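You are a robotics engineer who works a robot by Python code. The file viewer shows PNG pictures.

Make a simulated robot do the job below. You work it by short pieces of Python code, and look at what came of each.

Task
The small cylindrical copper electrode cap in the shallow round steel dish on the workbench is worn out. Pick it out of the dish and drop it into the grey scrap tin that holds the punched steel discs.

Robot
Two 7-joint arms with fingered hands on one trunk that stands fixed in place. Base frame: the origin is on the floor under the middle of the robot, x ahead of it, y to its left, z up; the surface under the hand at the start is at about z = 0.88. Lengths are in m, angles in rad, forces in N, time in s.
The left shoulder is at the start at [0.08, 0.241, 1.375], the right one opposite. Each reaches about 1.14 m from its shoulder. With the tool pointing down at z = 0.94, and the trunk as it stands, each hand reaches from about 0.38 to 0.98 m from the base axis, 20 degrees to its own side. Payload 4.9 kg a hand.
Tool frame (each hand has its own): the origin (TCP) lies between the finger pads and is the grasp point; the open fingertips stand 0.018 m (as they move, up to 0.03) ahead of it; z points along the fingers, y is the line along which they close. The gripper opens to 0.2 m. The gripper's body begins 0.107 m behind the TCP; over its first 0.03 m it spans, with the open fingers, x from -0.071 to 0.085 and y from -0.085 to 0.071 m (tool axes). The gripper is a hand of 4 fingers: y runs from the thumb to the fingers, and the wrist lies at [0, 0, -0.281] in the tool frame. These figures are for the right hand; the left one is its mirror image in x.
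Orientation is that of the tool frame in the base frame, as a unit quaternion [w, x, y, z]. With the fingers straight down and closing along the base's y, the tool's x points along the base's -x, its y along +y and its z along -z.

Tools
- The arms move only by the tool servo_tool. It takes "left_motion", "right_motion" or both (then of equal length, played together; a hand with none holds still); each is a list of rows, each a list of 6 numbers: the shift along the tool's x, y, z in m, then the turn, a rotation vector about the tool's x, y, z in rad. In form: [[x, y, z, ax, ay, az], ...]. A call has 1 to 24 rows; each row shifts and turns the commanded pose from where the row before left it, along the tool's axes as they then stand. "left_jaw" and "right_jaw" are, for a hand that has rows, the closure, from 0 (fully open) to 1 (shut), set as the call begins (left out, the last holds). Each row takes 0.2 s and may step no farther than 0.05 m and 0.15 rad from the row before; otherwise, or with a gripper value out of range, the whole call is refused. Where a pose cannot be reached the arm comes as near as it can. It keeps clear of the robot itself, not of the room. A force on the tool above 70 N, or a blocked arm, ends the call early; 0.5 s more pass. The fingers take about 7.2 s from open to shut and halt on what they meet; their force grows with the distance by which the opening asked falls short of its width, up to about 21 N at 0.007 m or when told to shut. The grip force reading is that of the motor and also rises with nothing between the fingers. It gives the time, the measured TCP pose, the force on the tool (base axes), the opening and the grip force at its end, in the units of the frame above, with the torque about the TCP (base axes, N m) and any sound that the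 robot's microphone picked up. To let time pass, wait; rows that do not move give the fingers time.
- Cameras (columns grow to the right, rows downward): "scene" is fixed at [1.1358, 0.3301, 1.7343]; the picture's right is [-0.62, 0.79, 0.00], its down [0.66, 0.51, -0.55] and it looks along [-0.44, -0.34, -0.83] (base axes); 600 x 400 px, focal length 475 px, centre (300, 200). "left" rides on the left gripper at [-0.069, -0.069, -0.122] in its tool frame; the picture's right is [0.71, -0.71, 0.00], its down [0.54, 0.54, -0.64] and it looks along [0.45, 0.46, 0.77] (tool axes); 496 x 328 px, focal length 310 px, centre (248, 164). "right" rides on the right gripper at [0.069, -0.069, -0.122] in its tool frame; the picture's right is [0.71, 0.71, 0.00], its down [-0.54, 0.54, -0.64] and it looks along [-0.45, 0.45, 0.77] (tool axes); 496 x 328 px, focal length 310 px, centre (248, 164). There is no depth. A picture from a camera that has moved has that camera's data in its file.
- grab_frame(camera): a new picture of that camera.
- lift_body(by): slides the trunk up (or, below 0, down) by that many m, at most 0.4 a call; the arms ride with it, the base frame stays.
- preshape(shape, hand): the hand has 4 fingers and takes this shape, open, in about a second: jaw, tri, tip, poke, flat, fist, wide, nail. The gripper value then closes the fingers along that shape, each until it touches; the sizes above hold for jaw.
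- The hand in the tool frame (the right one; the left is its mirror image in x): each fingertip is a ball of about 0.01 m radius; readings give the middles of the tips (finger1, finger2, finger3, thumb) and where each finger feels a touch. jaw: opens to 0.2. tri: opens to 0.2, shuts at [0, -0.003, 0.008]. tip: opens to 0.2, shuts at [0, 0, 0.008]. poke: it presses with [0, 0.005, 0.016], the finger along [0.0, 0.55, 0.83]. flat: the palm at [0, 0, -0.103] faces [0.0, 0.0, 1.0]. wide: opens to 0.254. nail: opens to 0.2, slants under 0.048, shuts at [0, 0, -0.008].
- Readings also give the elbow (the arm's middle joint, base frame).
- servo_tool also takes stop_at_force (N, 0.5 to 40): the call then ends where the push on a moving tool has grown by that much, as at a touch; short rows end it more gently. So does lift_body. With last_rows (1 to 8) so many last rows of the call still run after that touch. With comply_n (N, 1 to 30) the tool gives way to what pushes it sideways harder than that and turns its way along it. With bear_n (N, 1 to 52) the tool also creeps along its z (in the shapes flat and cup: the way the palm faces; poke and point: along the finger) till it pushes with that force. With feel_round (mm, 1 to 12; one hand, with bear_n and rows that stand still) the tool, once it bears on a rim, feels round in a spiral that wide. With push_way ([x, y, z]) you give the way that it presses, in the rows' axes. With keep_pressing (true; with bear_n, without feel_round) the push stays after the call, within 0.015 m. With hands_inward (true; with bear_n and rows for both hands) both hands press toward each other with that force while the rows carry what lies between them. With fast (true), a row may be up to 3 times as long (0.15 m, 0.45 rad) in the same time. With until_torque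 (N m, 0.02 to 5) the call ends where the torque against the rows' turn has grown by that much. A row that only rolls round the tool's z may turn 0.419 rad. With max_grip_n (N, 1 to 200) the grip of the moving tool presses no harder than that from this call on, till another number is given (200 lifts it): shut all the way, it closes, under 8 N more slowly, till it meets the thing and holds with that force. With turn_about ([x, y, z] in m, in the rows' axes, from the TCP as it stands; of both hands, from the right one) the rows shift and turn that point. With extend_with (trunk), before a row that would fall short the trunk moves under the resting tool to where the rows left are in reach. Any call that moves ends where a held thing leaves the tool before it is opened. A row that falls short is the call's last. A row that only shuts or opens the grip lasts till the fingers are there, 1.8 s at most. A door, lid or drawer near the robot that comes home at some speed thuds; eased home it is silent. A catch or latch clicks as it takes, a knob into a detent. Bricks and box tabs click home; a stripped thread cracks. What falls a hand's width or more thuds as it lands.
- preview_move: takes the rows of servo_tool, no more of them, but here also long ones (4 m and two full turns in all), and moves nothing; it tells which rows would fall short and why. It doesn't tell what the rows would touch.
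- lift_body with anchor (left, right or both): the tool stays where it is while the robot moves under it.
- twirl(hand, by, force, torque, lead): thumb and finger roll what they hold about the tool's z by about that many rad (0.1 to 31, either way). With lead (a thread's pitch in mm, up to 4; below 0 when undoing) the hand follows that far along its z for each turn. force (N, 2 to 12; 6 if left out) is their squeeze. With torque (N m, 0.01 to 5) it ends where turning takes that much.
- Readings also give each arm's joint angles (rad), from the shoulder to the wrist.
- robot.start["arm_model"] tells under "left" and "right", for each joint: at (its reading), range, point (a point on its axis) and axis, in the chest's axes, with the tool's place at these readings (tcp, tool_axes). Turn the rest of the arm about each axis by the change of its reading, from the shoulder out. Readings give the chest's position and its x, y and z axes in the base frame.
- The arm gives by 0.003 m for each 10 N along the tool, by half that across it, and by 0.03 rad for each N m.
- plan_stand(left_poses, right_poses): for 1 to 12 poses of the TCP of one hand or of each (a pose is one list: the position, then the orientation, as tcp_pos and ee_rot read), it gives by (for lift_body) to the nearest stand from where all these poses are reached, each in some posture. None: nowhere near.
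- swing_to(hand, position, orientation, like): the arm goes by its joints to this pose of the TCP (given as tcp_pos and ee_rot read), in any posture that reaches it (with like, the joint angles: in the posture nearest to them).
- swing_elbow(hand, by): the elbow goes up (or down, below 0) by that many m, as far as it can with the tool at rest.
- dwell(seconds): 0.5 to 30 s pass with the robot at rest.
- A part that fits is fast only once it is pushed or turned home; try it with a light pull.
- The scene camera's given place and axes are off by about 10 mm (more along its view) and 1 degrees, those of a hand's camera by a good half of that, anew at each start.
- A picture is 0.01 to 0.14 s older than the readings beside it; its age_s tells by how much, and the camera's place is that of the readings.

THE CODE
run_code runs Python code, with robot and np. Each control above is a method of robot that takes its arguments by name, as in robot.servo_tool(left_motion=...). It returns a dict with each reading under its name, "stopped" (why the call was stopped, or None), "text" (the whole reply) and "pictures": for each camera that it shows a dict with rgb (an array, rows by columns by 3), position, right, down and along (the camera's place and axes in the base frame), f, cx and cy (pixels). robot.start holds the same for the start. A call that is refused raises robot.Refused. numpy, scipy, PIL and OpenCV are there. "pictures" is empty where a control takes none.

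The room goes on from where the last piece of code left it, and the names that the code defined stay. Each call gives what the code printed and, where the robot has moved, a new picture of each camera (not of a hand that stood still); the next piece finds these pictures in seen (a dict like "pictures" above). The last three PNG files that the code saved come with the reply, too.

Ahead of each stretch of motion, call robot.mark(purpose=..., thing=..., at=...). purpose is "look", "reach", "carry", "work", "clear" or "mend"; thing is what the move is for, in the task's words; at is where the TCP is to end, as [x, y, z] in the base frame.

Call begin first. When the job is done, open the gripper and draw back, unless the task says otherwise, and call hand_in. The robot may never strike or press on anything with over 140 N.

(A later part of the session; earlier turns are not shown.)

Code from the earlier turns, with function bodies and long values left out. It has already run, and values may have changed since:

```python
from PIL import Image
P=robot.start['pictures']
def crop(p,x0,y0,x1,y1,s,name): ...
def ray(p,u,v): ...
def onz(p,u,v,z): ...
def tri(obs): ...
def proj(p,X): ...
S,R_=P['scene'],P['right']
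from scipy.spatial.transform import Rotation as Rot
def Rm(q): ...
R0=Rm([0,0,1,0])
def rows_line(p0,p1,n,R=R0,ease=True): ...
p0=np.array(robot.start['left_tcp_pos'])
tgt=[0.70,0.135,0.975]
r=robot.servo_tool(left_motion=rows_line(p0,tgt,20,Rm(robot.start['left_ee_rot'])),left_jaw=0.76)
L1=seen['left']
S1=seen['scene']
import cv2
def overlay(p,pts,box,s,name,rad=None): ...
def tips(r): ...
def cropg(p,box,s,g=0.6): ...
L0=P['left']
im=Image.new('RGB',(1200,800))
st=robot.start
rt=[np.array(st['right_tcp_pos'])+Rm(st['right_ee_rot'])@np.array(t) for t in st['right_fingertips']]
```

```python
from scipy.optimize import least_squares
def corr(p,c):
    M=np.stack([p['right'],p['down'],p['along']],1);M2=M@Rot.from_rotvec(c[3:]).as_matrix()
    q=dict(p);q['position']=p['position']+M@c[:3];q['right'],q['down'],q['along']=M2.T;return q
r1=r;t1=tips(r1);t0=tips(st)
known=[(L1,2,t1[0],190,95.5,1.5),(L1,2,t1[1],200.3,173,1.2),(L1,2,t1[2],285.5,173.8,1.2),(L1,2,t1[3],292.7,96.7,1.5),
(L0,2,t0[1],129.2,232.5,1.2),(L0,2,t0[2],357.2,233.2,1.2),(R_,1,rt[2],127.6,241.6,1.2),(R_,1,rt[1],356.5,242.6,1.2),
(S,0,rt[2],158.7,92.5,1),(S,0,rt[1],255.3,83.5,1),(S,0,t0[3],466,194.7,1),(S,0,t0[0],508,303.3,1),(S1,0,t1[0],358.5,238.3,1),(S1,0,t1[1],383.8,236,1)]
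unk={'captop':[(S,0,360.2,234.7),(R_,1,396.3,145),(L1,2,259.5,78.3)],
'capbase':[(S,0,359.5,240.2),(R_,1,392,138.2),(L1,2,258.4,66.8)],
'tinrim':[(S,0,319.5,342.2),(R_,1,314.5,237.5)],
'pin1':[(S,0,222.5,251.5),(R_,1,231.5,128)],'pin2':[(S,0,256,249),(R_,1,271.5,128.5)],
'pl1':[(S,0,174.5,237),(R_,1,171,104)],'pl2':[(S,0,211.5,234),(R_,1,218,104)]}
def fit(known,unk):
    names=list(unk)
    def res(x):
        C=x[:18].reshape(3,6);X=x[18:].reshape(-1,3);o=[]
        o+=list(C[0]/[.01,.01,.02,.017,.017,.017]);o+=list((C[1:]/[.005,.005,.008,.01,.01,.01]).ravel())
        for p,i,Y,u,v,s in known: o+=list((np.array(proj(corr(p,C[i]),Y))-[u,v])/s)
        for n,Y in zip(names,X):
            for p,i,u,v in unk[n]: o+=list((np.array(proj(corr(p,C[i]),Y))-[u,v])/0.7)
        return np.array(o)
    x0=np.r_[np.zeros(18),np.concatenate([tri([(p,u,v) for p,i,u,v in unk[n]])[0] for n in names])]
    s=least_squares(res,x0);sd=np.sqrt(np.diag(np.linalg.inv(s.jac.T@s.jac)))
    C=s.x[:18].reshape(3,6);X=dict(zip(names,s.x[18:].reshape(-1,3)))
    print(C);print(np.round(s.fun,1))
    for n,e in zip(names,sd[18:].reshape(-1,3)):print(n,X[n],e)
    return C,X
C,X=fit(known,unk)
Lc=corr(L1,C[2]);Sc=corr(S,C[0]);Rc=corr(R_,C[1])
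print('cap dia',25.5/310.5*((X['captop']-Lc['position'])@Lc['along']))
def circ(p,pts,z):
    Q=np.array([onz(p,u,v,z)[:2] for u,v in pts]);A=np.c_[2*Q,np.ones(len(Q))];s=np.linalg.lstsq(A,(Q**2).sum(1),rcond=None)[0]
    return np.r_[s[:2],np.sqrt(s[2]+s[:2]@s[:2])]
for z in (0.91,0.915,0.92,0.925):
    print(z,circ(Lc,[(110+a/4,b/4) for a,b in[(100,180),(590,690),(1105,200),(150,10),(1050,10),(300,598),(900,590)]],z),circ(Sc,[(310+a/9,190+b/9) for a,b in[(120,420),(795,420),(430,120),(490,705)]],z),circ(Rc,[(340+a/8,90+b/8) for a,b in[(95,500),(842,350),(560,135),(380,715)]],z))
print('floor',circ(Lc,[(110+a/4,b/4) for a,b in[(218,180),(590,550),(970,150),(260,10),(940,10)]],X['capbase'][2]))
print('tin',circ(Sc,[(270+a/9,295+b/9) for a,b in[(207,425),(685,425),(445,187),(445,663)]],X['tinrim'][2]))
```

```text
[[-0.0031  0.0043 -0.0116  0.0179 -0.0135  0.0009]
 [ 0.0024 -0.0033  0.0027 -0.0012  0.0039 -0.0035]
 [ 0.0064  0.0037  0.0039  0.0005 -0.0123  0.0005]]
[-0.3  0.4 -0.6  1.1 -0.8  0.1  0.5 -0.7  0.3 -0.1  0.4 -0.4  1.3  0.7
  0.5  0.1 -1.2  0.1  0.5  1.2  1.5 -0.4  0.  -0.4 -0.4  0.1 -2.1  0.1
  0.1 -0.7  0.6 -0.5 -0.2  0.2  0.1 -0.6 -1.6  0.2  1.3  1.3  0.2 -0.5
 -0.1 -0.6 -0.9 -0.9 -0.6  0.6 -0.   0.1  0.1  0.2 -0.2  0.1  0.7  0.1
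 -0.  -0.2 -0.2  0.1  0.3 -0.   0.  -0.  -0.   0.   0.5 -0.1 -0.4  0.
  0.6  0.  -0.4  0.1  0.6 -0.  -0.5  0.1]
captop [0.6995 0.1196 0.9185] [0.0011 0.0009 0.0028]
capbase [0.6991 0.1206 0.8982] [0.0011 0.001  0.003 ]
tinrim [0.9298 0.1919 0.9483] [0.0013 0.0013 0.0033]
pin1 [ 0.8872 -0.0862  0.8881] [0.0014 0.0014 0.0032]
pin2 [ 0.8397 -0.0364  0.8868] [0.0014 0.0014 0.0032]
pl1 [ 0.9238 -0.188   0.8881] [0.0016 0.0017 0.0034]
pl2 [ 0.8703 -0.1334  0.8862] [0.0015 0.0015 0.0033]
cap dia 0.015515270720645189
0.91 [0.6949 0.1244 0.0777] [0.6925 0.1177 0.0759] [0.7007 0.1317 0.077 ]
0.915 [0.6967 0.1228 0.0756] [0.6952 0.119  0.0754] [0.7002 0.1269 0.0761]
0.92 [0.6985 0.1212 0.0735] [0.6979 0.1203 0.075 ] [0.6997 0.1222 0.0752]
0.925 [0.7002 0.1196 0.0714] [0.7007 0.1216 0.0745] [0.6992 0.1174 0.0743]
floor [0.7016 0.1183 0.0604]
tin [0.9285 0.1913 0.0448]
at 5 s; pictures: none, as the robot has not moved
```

```python
tgt=[0.698,0.1212,0.942]
robot.mark(purpose="reach",thing="copper electrode cap",at=tgt)
r=robot.servo_tool(left_motion=rows_line(r['left_tcp_pos'],tgt,5),left_jaw=0.81)
r2=r
print(r['text'][:420])
```

```text
time: 6.3
left_tcp_pos: [0.6968, 0.1231, 0.9445]
left_ee_rot: [-0.001, 0.0, 1.0, 0.001]
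left_contact_force: [-0.4, -0.1, 0.3]
left_wrist_torque: [0.0, 0.01, 0.0]
left_width: 0.0382
left_finger_force: 0.0
left_shape: jaw
left_fingertips: [[-0.0291, 0.0006, 0.0075], [-0.0001, 0.0294, 0.0083], [0.029, 0.0009, 0.0081], [-0.0005, -0.0288, 0.0084]]
left_joint angles: [-1.007, 1.321, 1.651, 1.669, -1.312, -1.517, 0.892]
lef
at 6 s; pictures: scene, left
```

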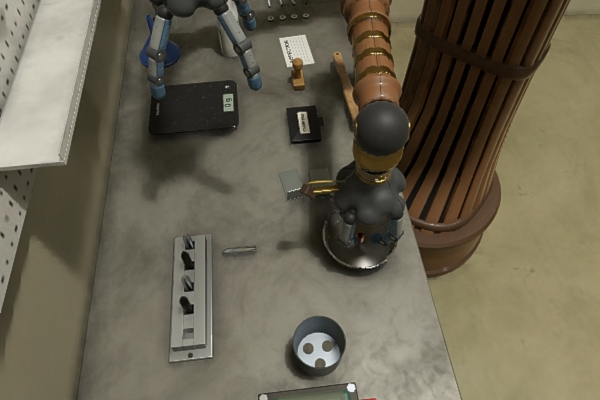

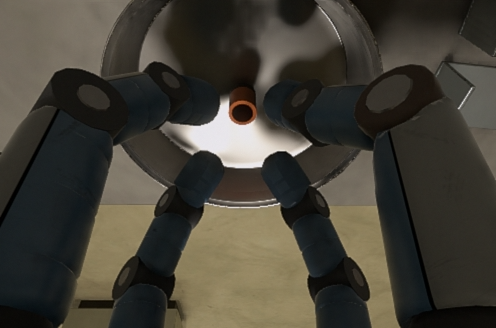

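```python
g=robot.grab_frame(camera='left');print(g['text'][:300])
L2=g['pictures']['left']
print({a:b for a,b in L2.items() if a!='rgb'}, seen['left']['position'])
cropg(L2,(205,68,285,148),11).save('a.png')
cropg(L1,(220,35,300,115),11).save('b.png')
cropg(L2,(90,0,400,220),4).save('c.png')
```

```text
taken
{'position': array([0.7659, 0.054 , 1.0667]), 'right': array([-0.7066, -0.7076,  0.0008]), 'down': array([-0.5398,  0.5397,  0.646 ]), 'along': array([-0.4576,  0.456 , -0.7633]), 'f': 310.5, 'cx': 248.0, 'cy': 164.0, 'age_s': 0.03} [0.7659 0.054  1.0667]
at 6 s; pictures: a.png, b.png, c.png
```

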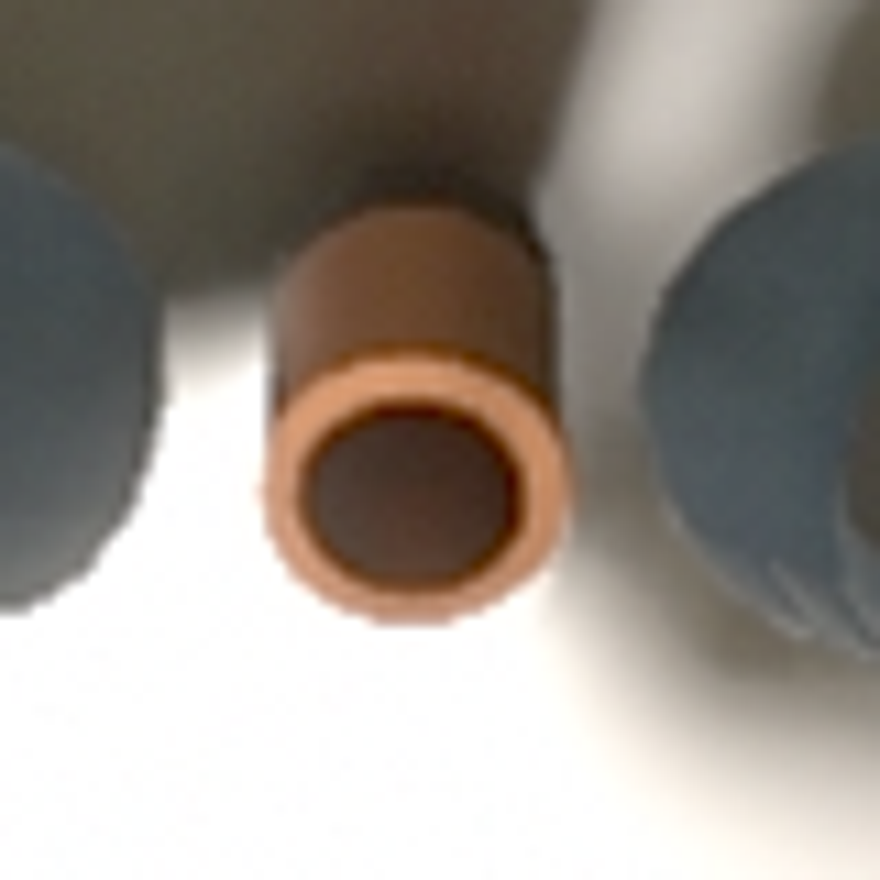

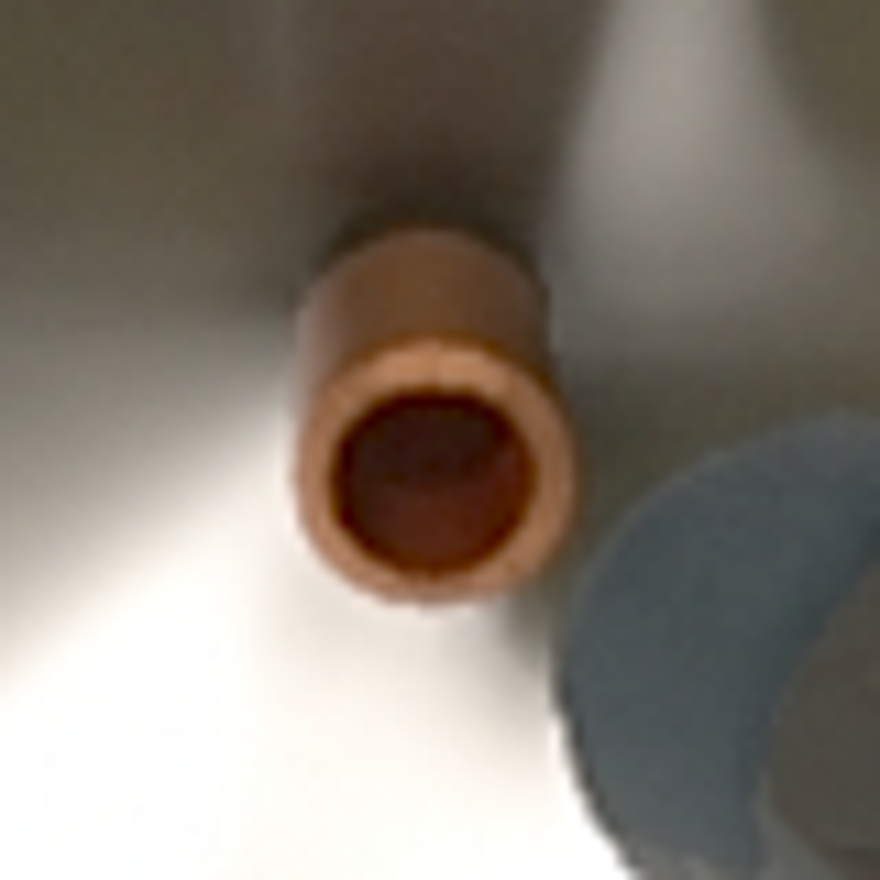

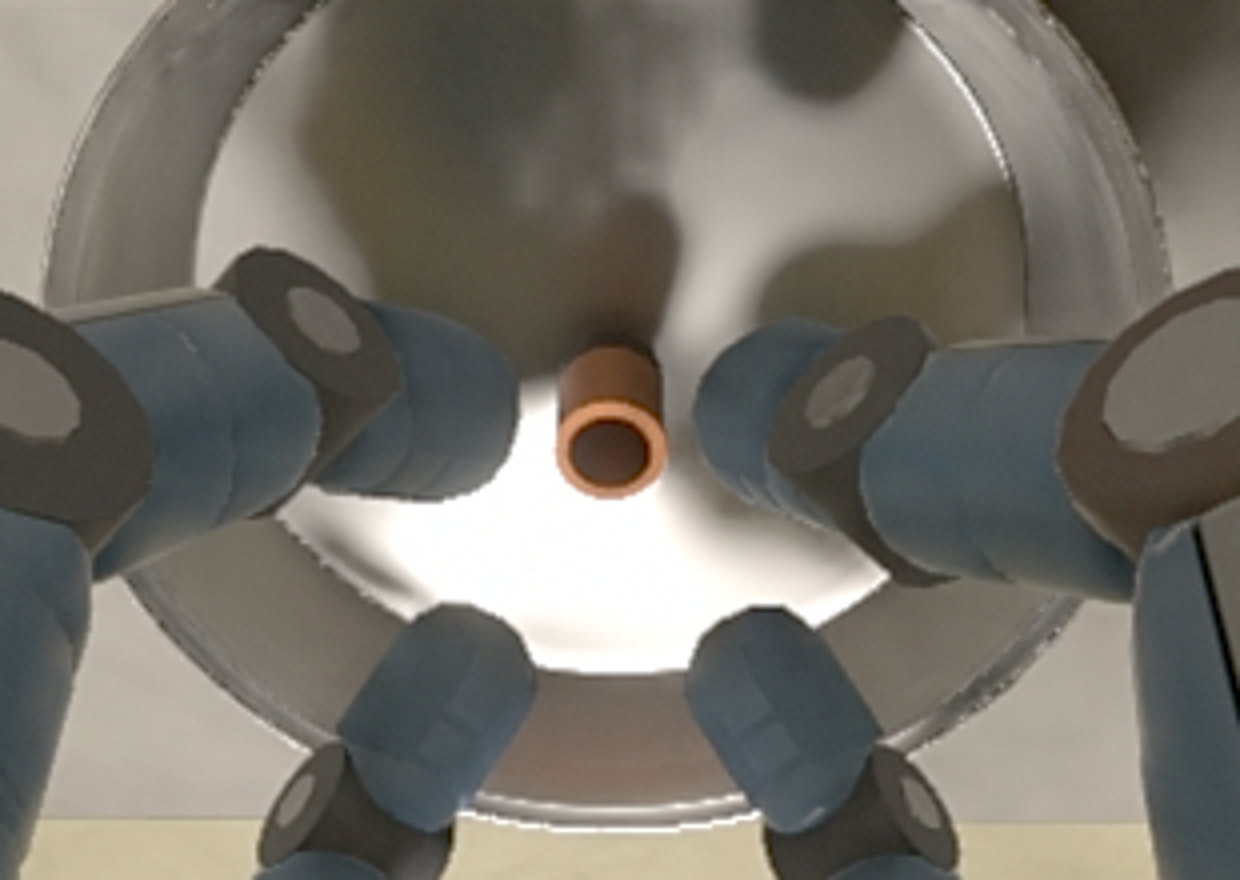

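```python
unk['captop'].append((L2,2,205+415/11,68+493/11))
unk['capbase'].append((L2,2,205+416/11,68+338/11))
t2=tips(r2)
known+= [(L2,2,t2[0],90+433/4,408/4,1.5),(L2,2,t2[1],90+464/4,674/4,1.2),(L2,2,t2[2],90+758/4,678/4,1.2),(L2,2,t2[3],90+782/4,412/4,1.5)]
C,X=fit(known,unk)
Lc=corr(L1,C[2]);Lc2=corr(L2,C[2]);Sc=corr(S,C[0]);Rc=corr(R_,C[1])
print(tri([(Lc,259.5,78.3),(Lc2,205+415/11,68+493/11)]),tri([(Lc,258.4,67.2),(Lc2,205+416/11,68+338/11)]))
print('dia',28/310.5*((X['captop']-Lc2['position'])@Lc2['along']))
for z in (0.88,0.885,0.89,0.895,0.9):
    print(z,circ(Lc,[(110+a/4,b/4) for a,b in[(218,180),(590,550),(970,150),(260,10),(940,10)]],z),circ(Lc2,[(90+a/4,b/4) for a,b in[(196,260),(610,673),(1027,280),(325,5),(905,10)]],z))
```

```text
[[-0.0032  0.005  -0.0114  0.0189 -0.0132  0.0005]
 [ 0.0022 -0.0037  0.0028 -0.0029  0.0047 -0.0029]
 [ 0.0035  0.0031  0.004  -0.003  -0.0011  0.0013]]
[-0.3  0.5 -0.6  1.1 -0.8  0.   0.4 -0.7  0.3 -0.3  0.5 -0.3  0.7  0.6
  0.5 -0.3 -0.1  0.1  2.2  1.3  2.8 -0.4  1.4 -0.5  1.4  0.3 -1.8  0.3
  0.4 -1.1  0.5 -0.5 -0.2  0.1  0.1 -0.6 -1.6  0.2  1.3  1.3  0.2 -0.5
 -0.2 -0.5 -1.  -0.8 -1.9  1.2 -1.6  0.1 -1.7 -0.2 -1.6 -0.9 -0.7  0.8
 -0.2 -0.2  1.3  0.5 -1.  -0.1 -0.1 -0.2  1.   0.4  1.1  1.1 -1.  -1.4
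 -0.2  0.1  0.3 -0.   0.  -0.  -0.   0.   0.5 -0.1 -0.4  0.   0.6  0.
 -0.5  0.1  0.6 -0.  -0.5  0.1]
captop [0.6997 0.1198 0.9189] [0.0009 0.0009 0.0021]
capbase [0.6991 0.1207 0.9   ] [0.001  0.0009 0.0024]
tinrim [0.9298 0.1921 0.9494] [0.0013 0.0013 0.0028]
pin1 [ 0.8871 -0.0858  0.8888] [0.0014 0.0014 0.0029]
pin2 [ 0.8396 -0.036   0.8876] [0.0013 0.0013 0.0028]
pl1 [ 0.9237 -0.1875  0.8888] [0.0015 0.0016 0.0032]
pl2 [ 0.8702 -0.133   0.8869] [0.0014 0.0014 0.003 ]
(array([0.6993, 0.1203, 0.9174]), [np.float64(0.0004780300375686284), np.float64(0.00047803003756866384)]) (array([0.7   , 0.1199, 0.903 ]), [np.float64(0.0006031125586905782), np.float64(0.0006031125586905924)])
dia 0.015241458414799907
0.88 [0.6961 0.1236 0.066 ] [0.6942 0.125  0.0666]
0.885 [0.6976 0.1223 0.0645] [0.6959 0.1231 0.0648]
0.89 [0.6992 0.121  0.063 ] [0.6977 0.1213 0.063 ]
0.895 [0.7008 0.1197 0.0614] [0.6995 0.1194 0.0612]
0.9 [0.7023 0.1184 0.0599] [0.7013 0.1175 0.0594]
at 6 s; pictures: none, as the robot has not moved
```

```python
robot.mark(purpose="reach",thing="copper electrode cap",at=[0.699,0.1205,0.914])
r=robot.servo_tool(left_motion=rows_line([0,0,0],[0.0014,-0.0025,-0.030],6),stop_at_force=3)
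print(r['stopped']);print(r['text'][:520])
```

```text
None
time: 8.1
left_tcp_pos: [0.6995, 0.1207, 0.9138]
left_ee_rot: [-0.001, 0.0, 1.0, 0.001]
left_contact_force: [0.2, 0.6, 2.3]
left_wrist_torque: [0.02, -0.04, -0.02]
left_width: 0.0382
left_finger_force: 0.0
left_shape: jaw
left_fingertips: [[-0.028, -0.0004, 0.0082], [-0.0001, 0.0294, 0.0083], [0.029, 0.0009, 0.0081], [-0.0005, -0.0288, 0.0084]]
left_touch: [[-0.0265, -0.001, 0.0206], -, -, -]
left_joint angles: [-1.0, 1.292, 1.686, 1.632, -1.281, -1.475, 0.911]
left_elbow: [0.3463, -0.0977, 1.2476]
right_tcp_pos: [
at 8 s; pictures: scene, left
```

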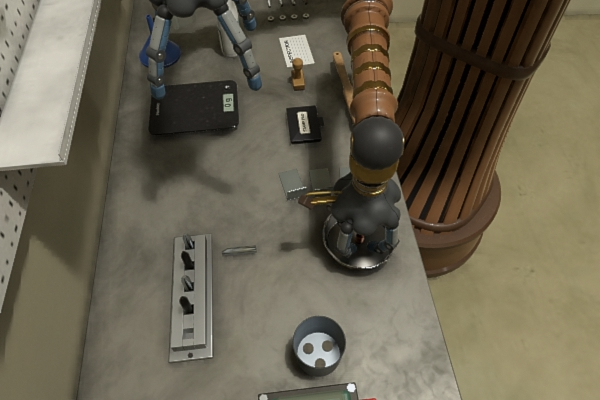

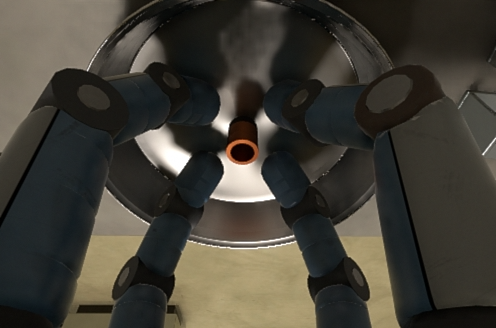

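```python
robot.mark(purpose="reach",thing="copper electrode cap",at=[0.6995,0.1207,0.9155])
r=robot.servo_tool(left_motion=[[0,0,-0.002,0,0,0]]+[[0]*6]*5,left_jaw=1.0,max_grip_n=8)
print(r['stopped']);print(r['text'][:620])
```

```text
None
time: 9.7
left_tcp_pos: [0.6998, 0.1204, 0.9146]
left_ee_rot: [-0.001, 0.0, 1.0, 0.001]
left_contact_force: [-0.8, 0.8, 0.0]
left_mean force: [0.01, -0.2, 0.3]
left_wrist_torque: [0.02, 0.0, 0.0]
left_width: 0.0116
left_finger_force: 7.8
left_shape: jaw
left_fingertips: [[-0.0135, 0.0008, 0.0083], [-0.0003, 0.0152, 0.008], [0.0159, -0.0007, 0.0077], [0.0001, -0.015, 0.0085]]
left_touch: [[-0.0076, -0.0005, 0.0083], [0.0, 0.0083, 0.0078], [0.0085, -0.0003, 0.0083], [0.0003, -0.0086, 0.0075]]
left_joint angles: [-1.0, 1.293, 1.684, 1.63, -1.283, -1.477, 0.911]
left_elbow: [0.3463, -0.0977, 1.2476]
right_tcp_pos: [0
at 10 s; pictures: scene, left
```

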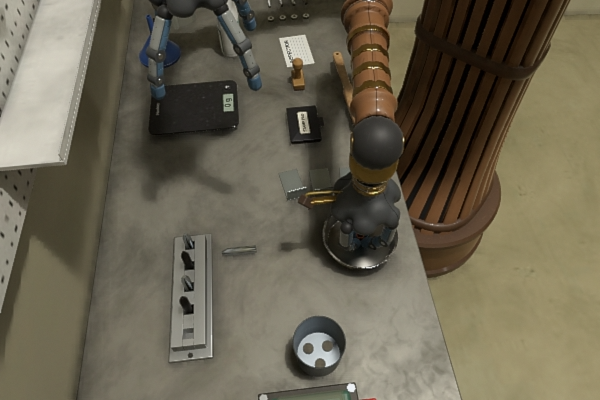

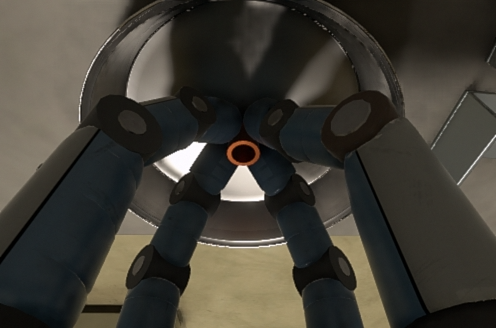

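```python
def rows_bez(Pts,n):
    from math import comb
    t=np.linspace(0,1,n+1);s=3*t**2-2*t**3;m=len(Pts)-1
    Q=sum(comb(m,i)*((1-s)**(m-i)*s**i)[:,None]*np.array(p) for i,p in enumerate(Pts))
    return [list(map(float,R0.T@d))+[0,0,0] for d in np.diff(Q,axis=0)],Q
a=np.array(r['left_tcp_pos']);tgt=[0.929,0.192,0.995]
rows,Q=rows_bez([a,a+[0,0,0.07],a+[0,0,0.13],[0.88,0.177,1.035],tgt],20)
robot.mark(purpose="carry",thing="copper electrode cap",at=tgt)
r=robot.servo_tool(left_motion=rows)
print(r['stopped']);print(r['text'][:620])
```

```text
None
time: 14.9
left_tcp_pos: [0.9266, 0.1922, 0.9937]
left_ee_rot: [-0.001, 0.0, 1.0, 0.0]
left_contact_force: [-0.4, -1.8, -0.7]
left_wrist_torque: [0.01, -0.01, -0.04]
left_width: 0.0115
left_finger_force: 8.0
left_shape: jaw
left_fingertips: [[-0.0135, 0.0008, 0.0083], [-0.0003, 0.0152, 0.008], [0.0159, -0.0007, 0.0077], [0.0001, -0.015, 0.0085]]
left_touch: [[-0.0077, -0.0005, 0.0083], [0.0004, 0.0077, 0.0078], [0.0088, -0.0005, 0.0078], [0.0, -0.0082, 0.0084]]
left_joint angles: [-0.344, 1.431, 1.487, 0.595, -1.422, -1.499, 1.318]
left_elbow: [0.5098, 0.1343, 1.3151]
right_tcp_pos: [0.7294, -0.2106, 1.2206]
righ
at 15 s; pictures: scene, left
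```

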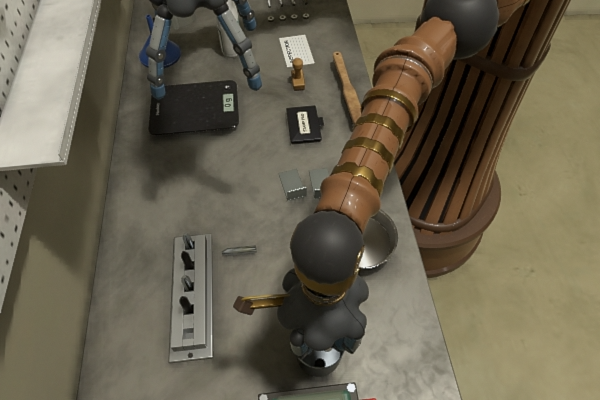

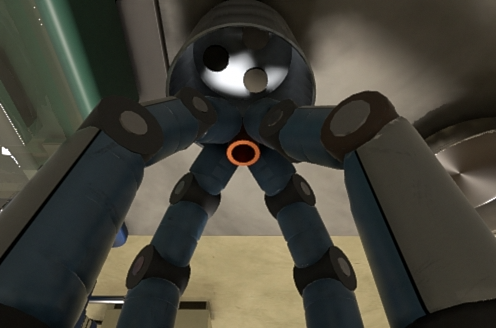

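```python
L3=seen['left'];Lc3=corr(L3,C[2]);q=dict(Lc3);q['rgb']=(255*(np.asarray(L3['rgb'])/255.)**0.6).astype(np.uint8)
ring=[[0.9292+0.045*np.cos(t),0.1918+0.045*np.sin(t),0.9494] for t in np.linspace(0,2*np.pi,48)]
overlay(q,ring+[[0.9266,0.1922,0.892]],(0,0,496,328),3,'a.png')
print(robot.preview_move(left_motion=rows_line(r['left_tcp_pos'],[0.929,0.192,0.95],1))['text'])
```

```text
every row is in reach
left fingertips at the last pose, as now bent (base frame): [[0.944, 0.192, 0.943], [0.93, 0.207, 0.943], [0.914, 0.192, 0.943], [0.93, 0.177, 0.943]]
at 15 s; pictures: scene, a.png
```

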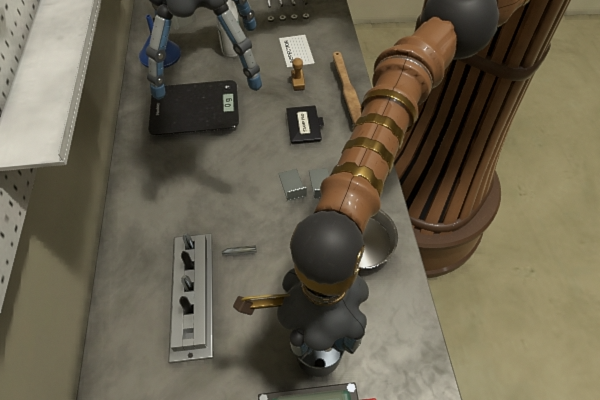

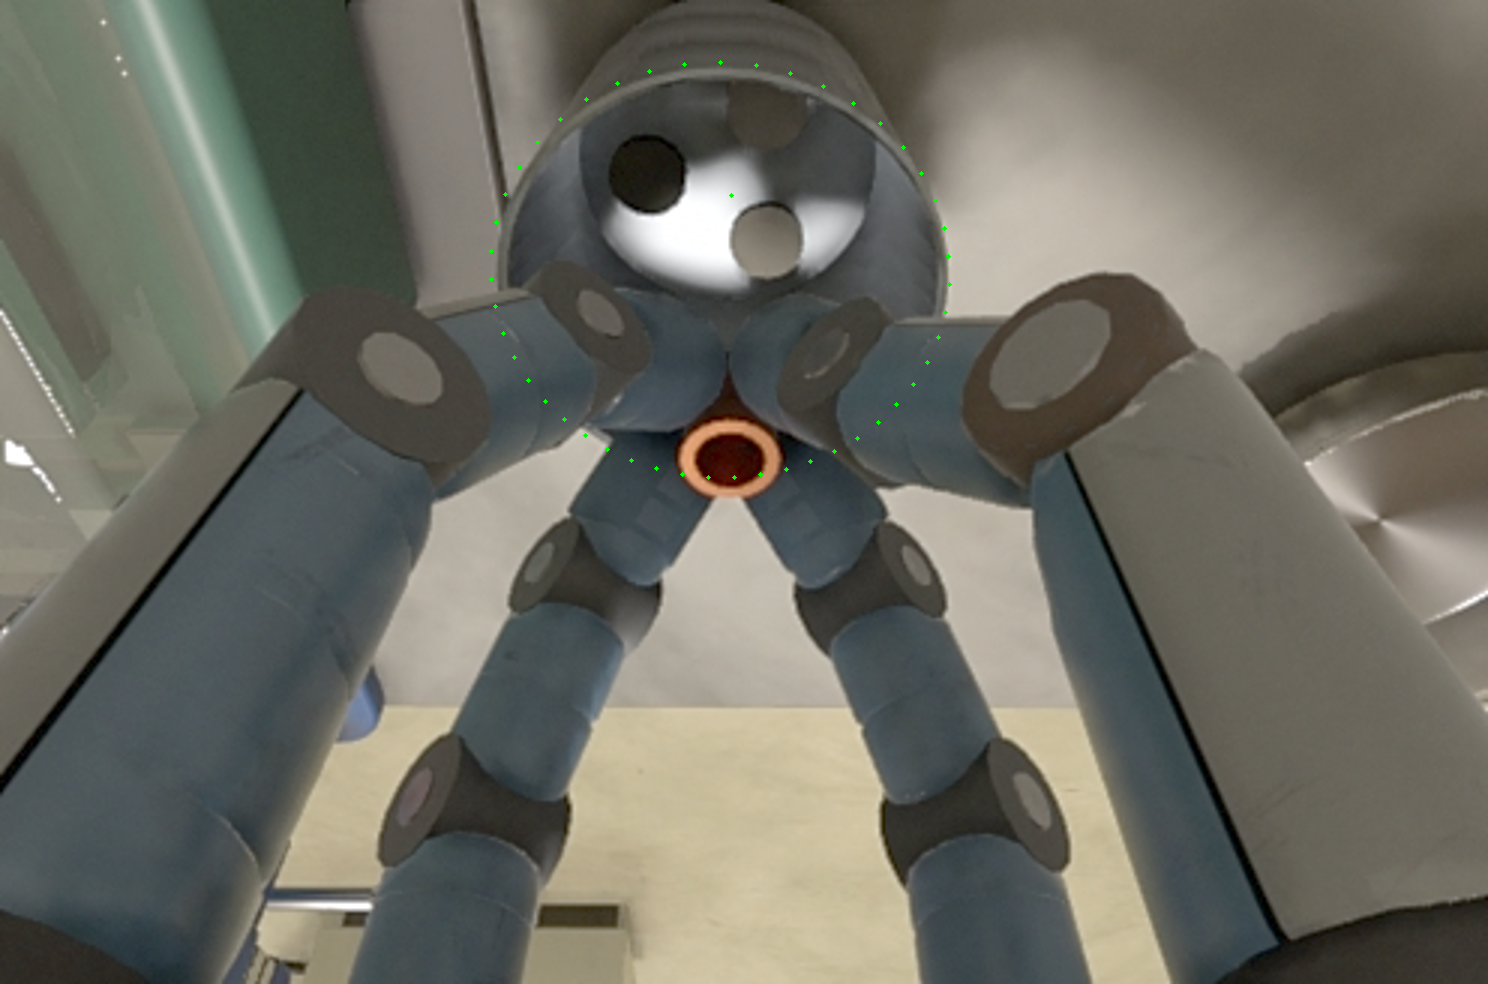

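```python
tgt=[0.928,0.1925,0.961]
robot.mark(purpose="carry",thing="copper electrode cap",at=tgt)
r=robot.servo_tool(left_motion=rows_line(r['left_tcp_pos'],tgt,6),stop_at_force=4)
print(r['stopped']);print(r['text'][:480])
if r['stopped'] is None and np.linalg.norm(np.array(r['left_tcp_pos'])-tgt)<0.006:
    robot.mark(purpose="clear",thing="copper electrode cap",at=tgt)
    r=robot.servo_tool(left_motion=[[0]*6],left_jaw=0.865)
    print(r['stopped']);print(r['text'])
```

```text
None
time: 17.5
left_tcp_pos: [0.9314, 0.1942, 0.963]
left_ee_rot: [-0.001, 0.0, 1.0, 0.001]
left_contact_force: [1.0, -0.5, -0.5]
left_wrist_torque: [-0.04, -0.01, 0.02]
left_width: 0.0112
left_finger_force: 7.9
left_shape: jaw
left_fingertips: [[-0.0135, 0.0008, 0.0083], [-0.0003, 0.0152, 0.008], [0.0159, -0.0007, 0.0077], [0.0001, -0.015, 0.0085]]
left_touch: [[-0.0065, 0.0006, 0.0077], [-0.0002, 0.007, 0.0081], [0.0093, -0.0001, 0.0079], [0.0005, -0.0079, 0.0089]]
left_joint a
None
time: 18.6
left_tcp_pos: [0.9294, 0.1933, 0.962]
left_ee_rot: [-0.002, 0.0, 1.0, 0.001]
left_contact_force: [0.0, 0.1, 0.6]
left_mean force: [0.09, 0.1, -0.19]
left_wrist_torque: [0.0, 0.0, -0.05]
left_width: 0.0261
left_finger_force: 0.1
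left_shape: jaw
left_fingertips: [[-0.0235, 0.0005, 0.008], [-0.0001, 0.0232, 0.0077], [0.0233, -0.0004, 0.009], [0.0001, -0.0223, 0.0086]]
left_joint angles: [-0.302, 1.396, 1.478, 0.511, -1.403, -1.461, 1.36]
left_elbow: [0.5128, 0.1492, 1.2998]
right_tcp_pos: [0.7296, -0.2103, 1.2205]
right_ee_rot: [-0.001, 0.0, 1.0, 0.001]
right_contact_force: [0.2, 0.5, -0.4]
right_mean force: [-0.08, -0.05, 0.22]
right_wrist_torque: [0.03, 0.03, 0.0]
right_width: 0.1999
right_finger_force: 0.1
right_shape: jaw
right_fingertips: [[0.1087, 0.0, 0.0078], [-0.0005, 0.1085, 0.0077], [-0.1087, -0.0006, 0.0083], [0.0002, -0.1094, 0.0078]]
right_joint angles: [0.646, 1.436, -1.122, 1.616, 1.44, -2.018, -0.661]
right_elbow: [0.4604, -0.4795, 1.3295]
left joints allow a turn about the tool's z of: [4.363, -1.571]
trunk travel left (down, up): [-0.393, 0.447]
chest position: [0.0085, -0.001, 1.3727]
chest axes: [[1.0, 0.0, -0.0062], [0.0, 1.0, 0.001], [0.0062, -0.001, 1.0]]
at 19 s; pictures: scene, left
```

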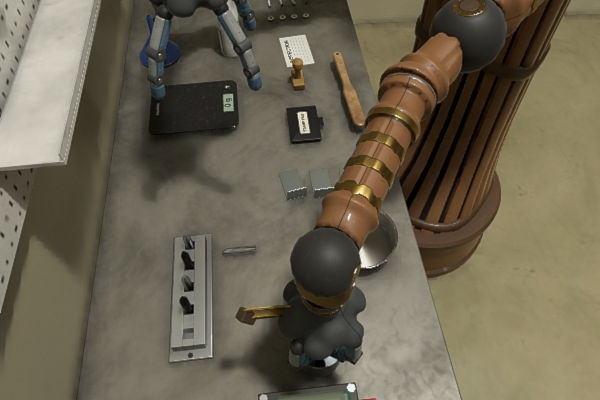

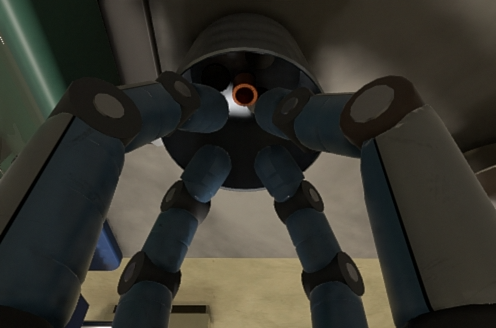

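```python
from math import comb
a=np.array(r['left_tcp_pos']);tgt=[0.79,0.28,1.14]
Pts=[a,a+[0,0,0.08],a+[-0.02,0.01,0.15],tgt];n=12
t=np.linspace(0,1,n+1);s=0.55*t+1.9*t**2-1.45*t**3
Q=sum(comb(3,i)*((1-s)**(3-i)*s**i)[:,None]*np.array(p) for i,p in enumerate(Pts))
rows=[list(map(float,R0.T@d))+[0,0,0] for d in np.diff(Q,axis=0)]
robot.mark(purpose="clear",thing="grey scrap tin",at=tgt)
r=robot.servo_tool(left_motion=rows,left_jaw=0.4)
print(r['stopped']);print(r['text'][:420])
g=robot.grab_frame(camera='scene')['pictures']['scene']
im=Image.new('RGB',(1400,1050));im.paste(cropg(S,(270,180,410,390),5,0.8),(0,0));im.paste(cropg(g,(270,180,410,390),5,0.8),(700,0));im.save('a.png')
```

```text
None
time: 22.2
left_tcp_pos: [0.7914, 0.2802, 1.1397]
left_ee_rot: [-0.002, 0.0, 1.0, 0.001]
left_contact_force: [-0.1, 0.3, 0.4]
left_wrist_torque: [-0.01, -0.01, 0.0]
left_width: 0.119
left_finger_force: 0.0
left_shape: jaw
left_fingertips: [[-0.0688, -0.0005, 0.0071], [-0.0001, 0.0695, 0.0083], [0.0681, 0.0005, 0.0081], [0.0003, -0.0688, 0.0083]]
left_joint angles: [-0.618, 1.559, 1.44, 1.422, -1.538, -1.696, 0.768]
l
at 22 s; pictures: scene, left, a.png
```

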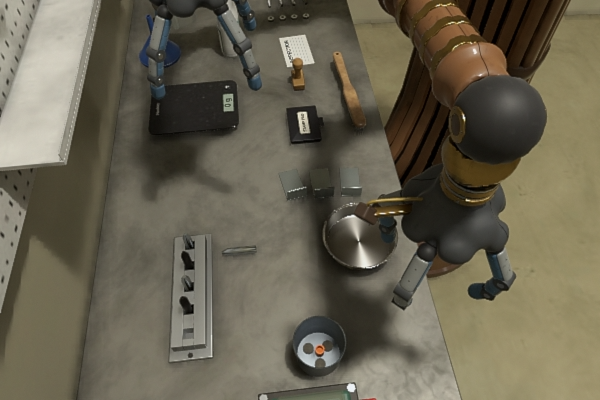

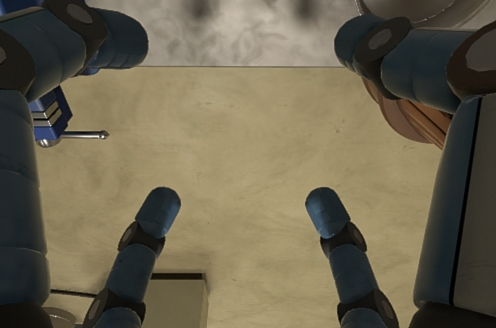

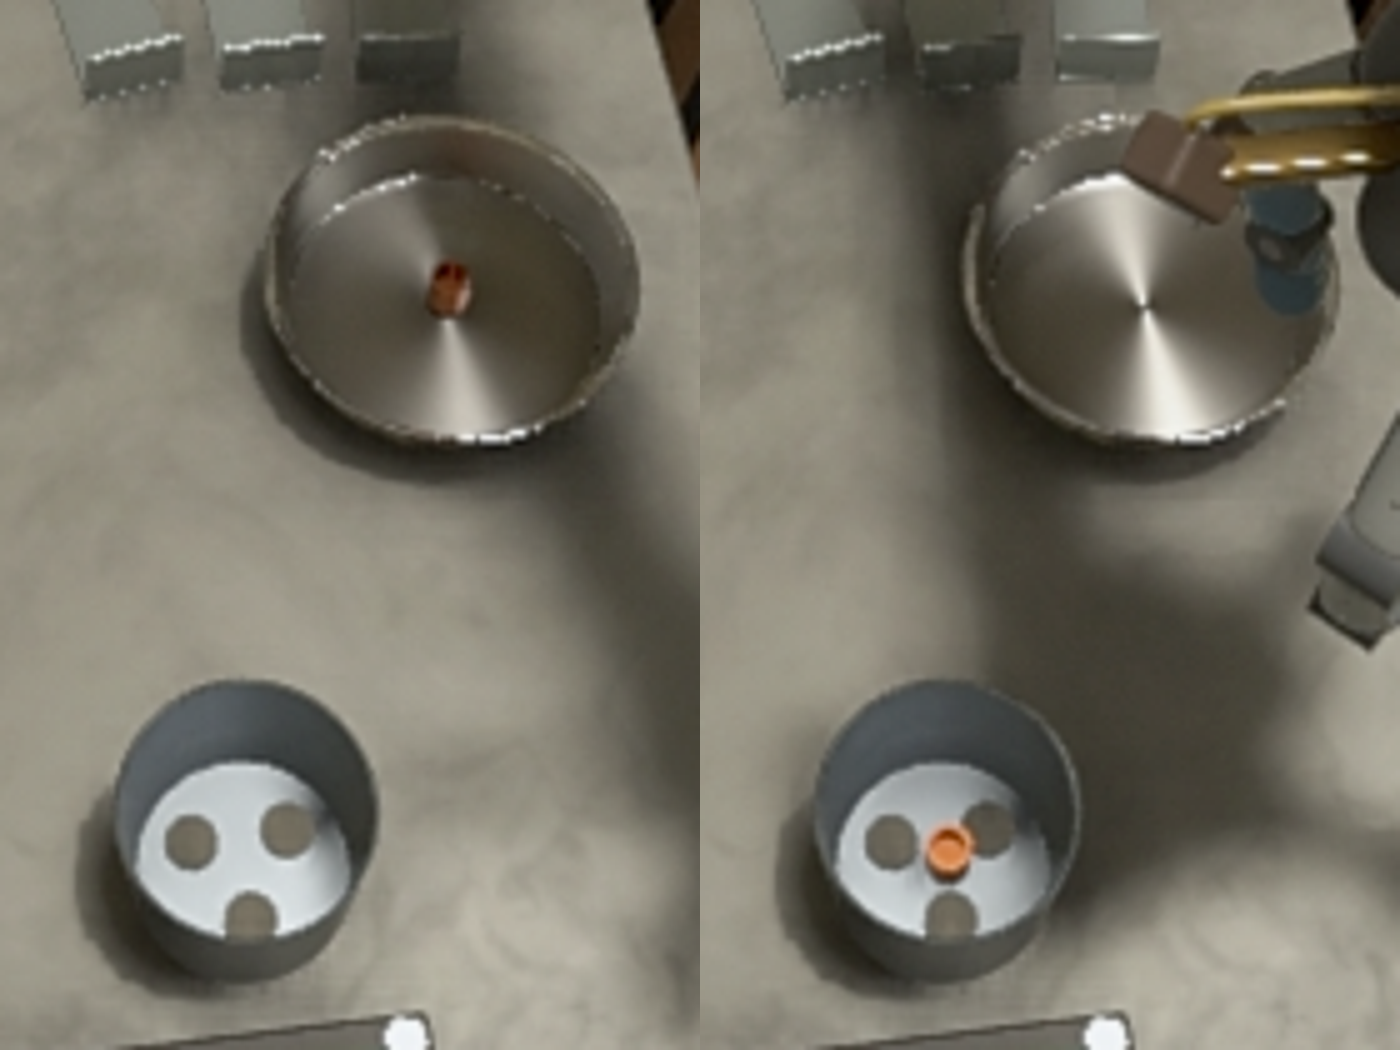

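Request:
hand_in()

```text
Handed in.
```

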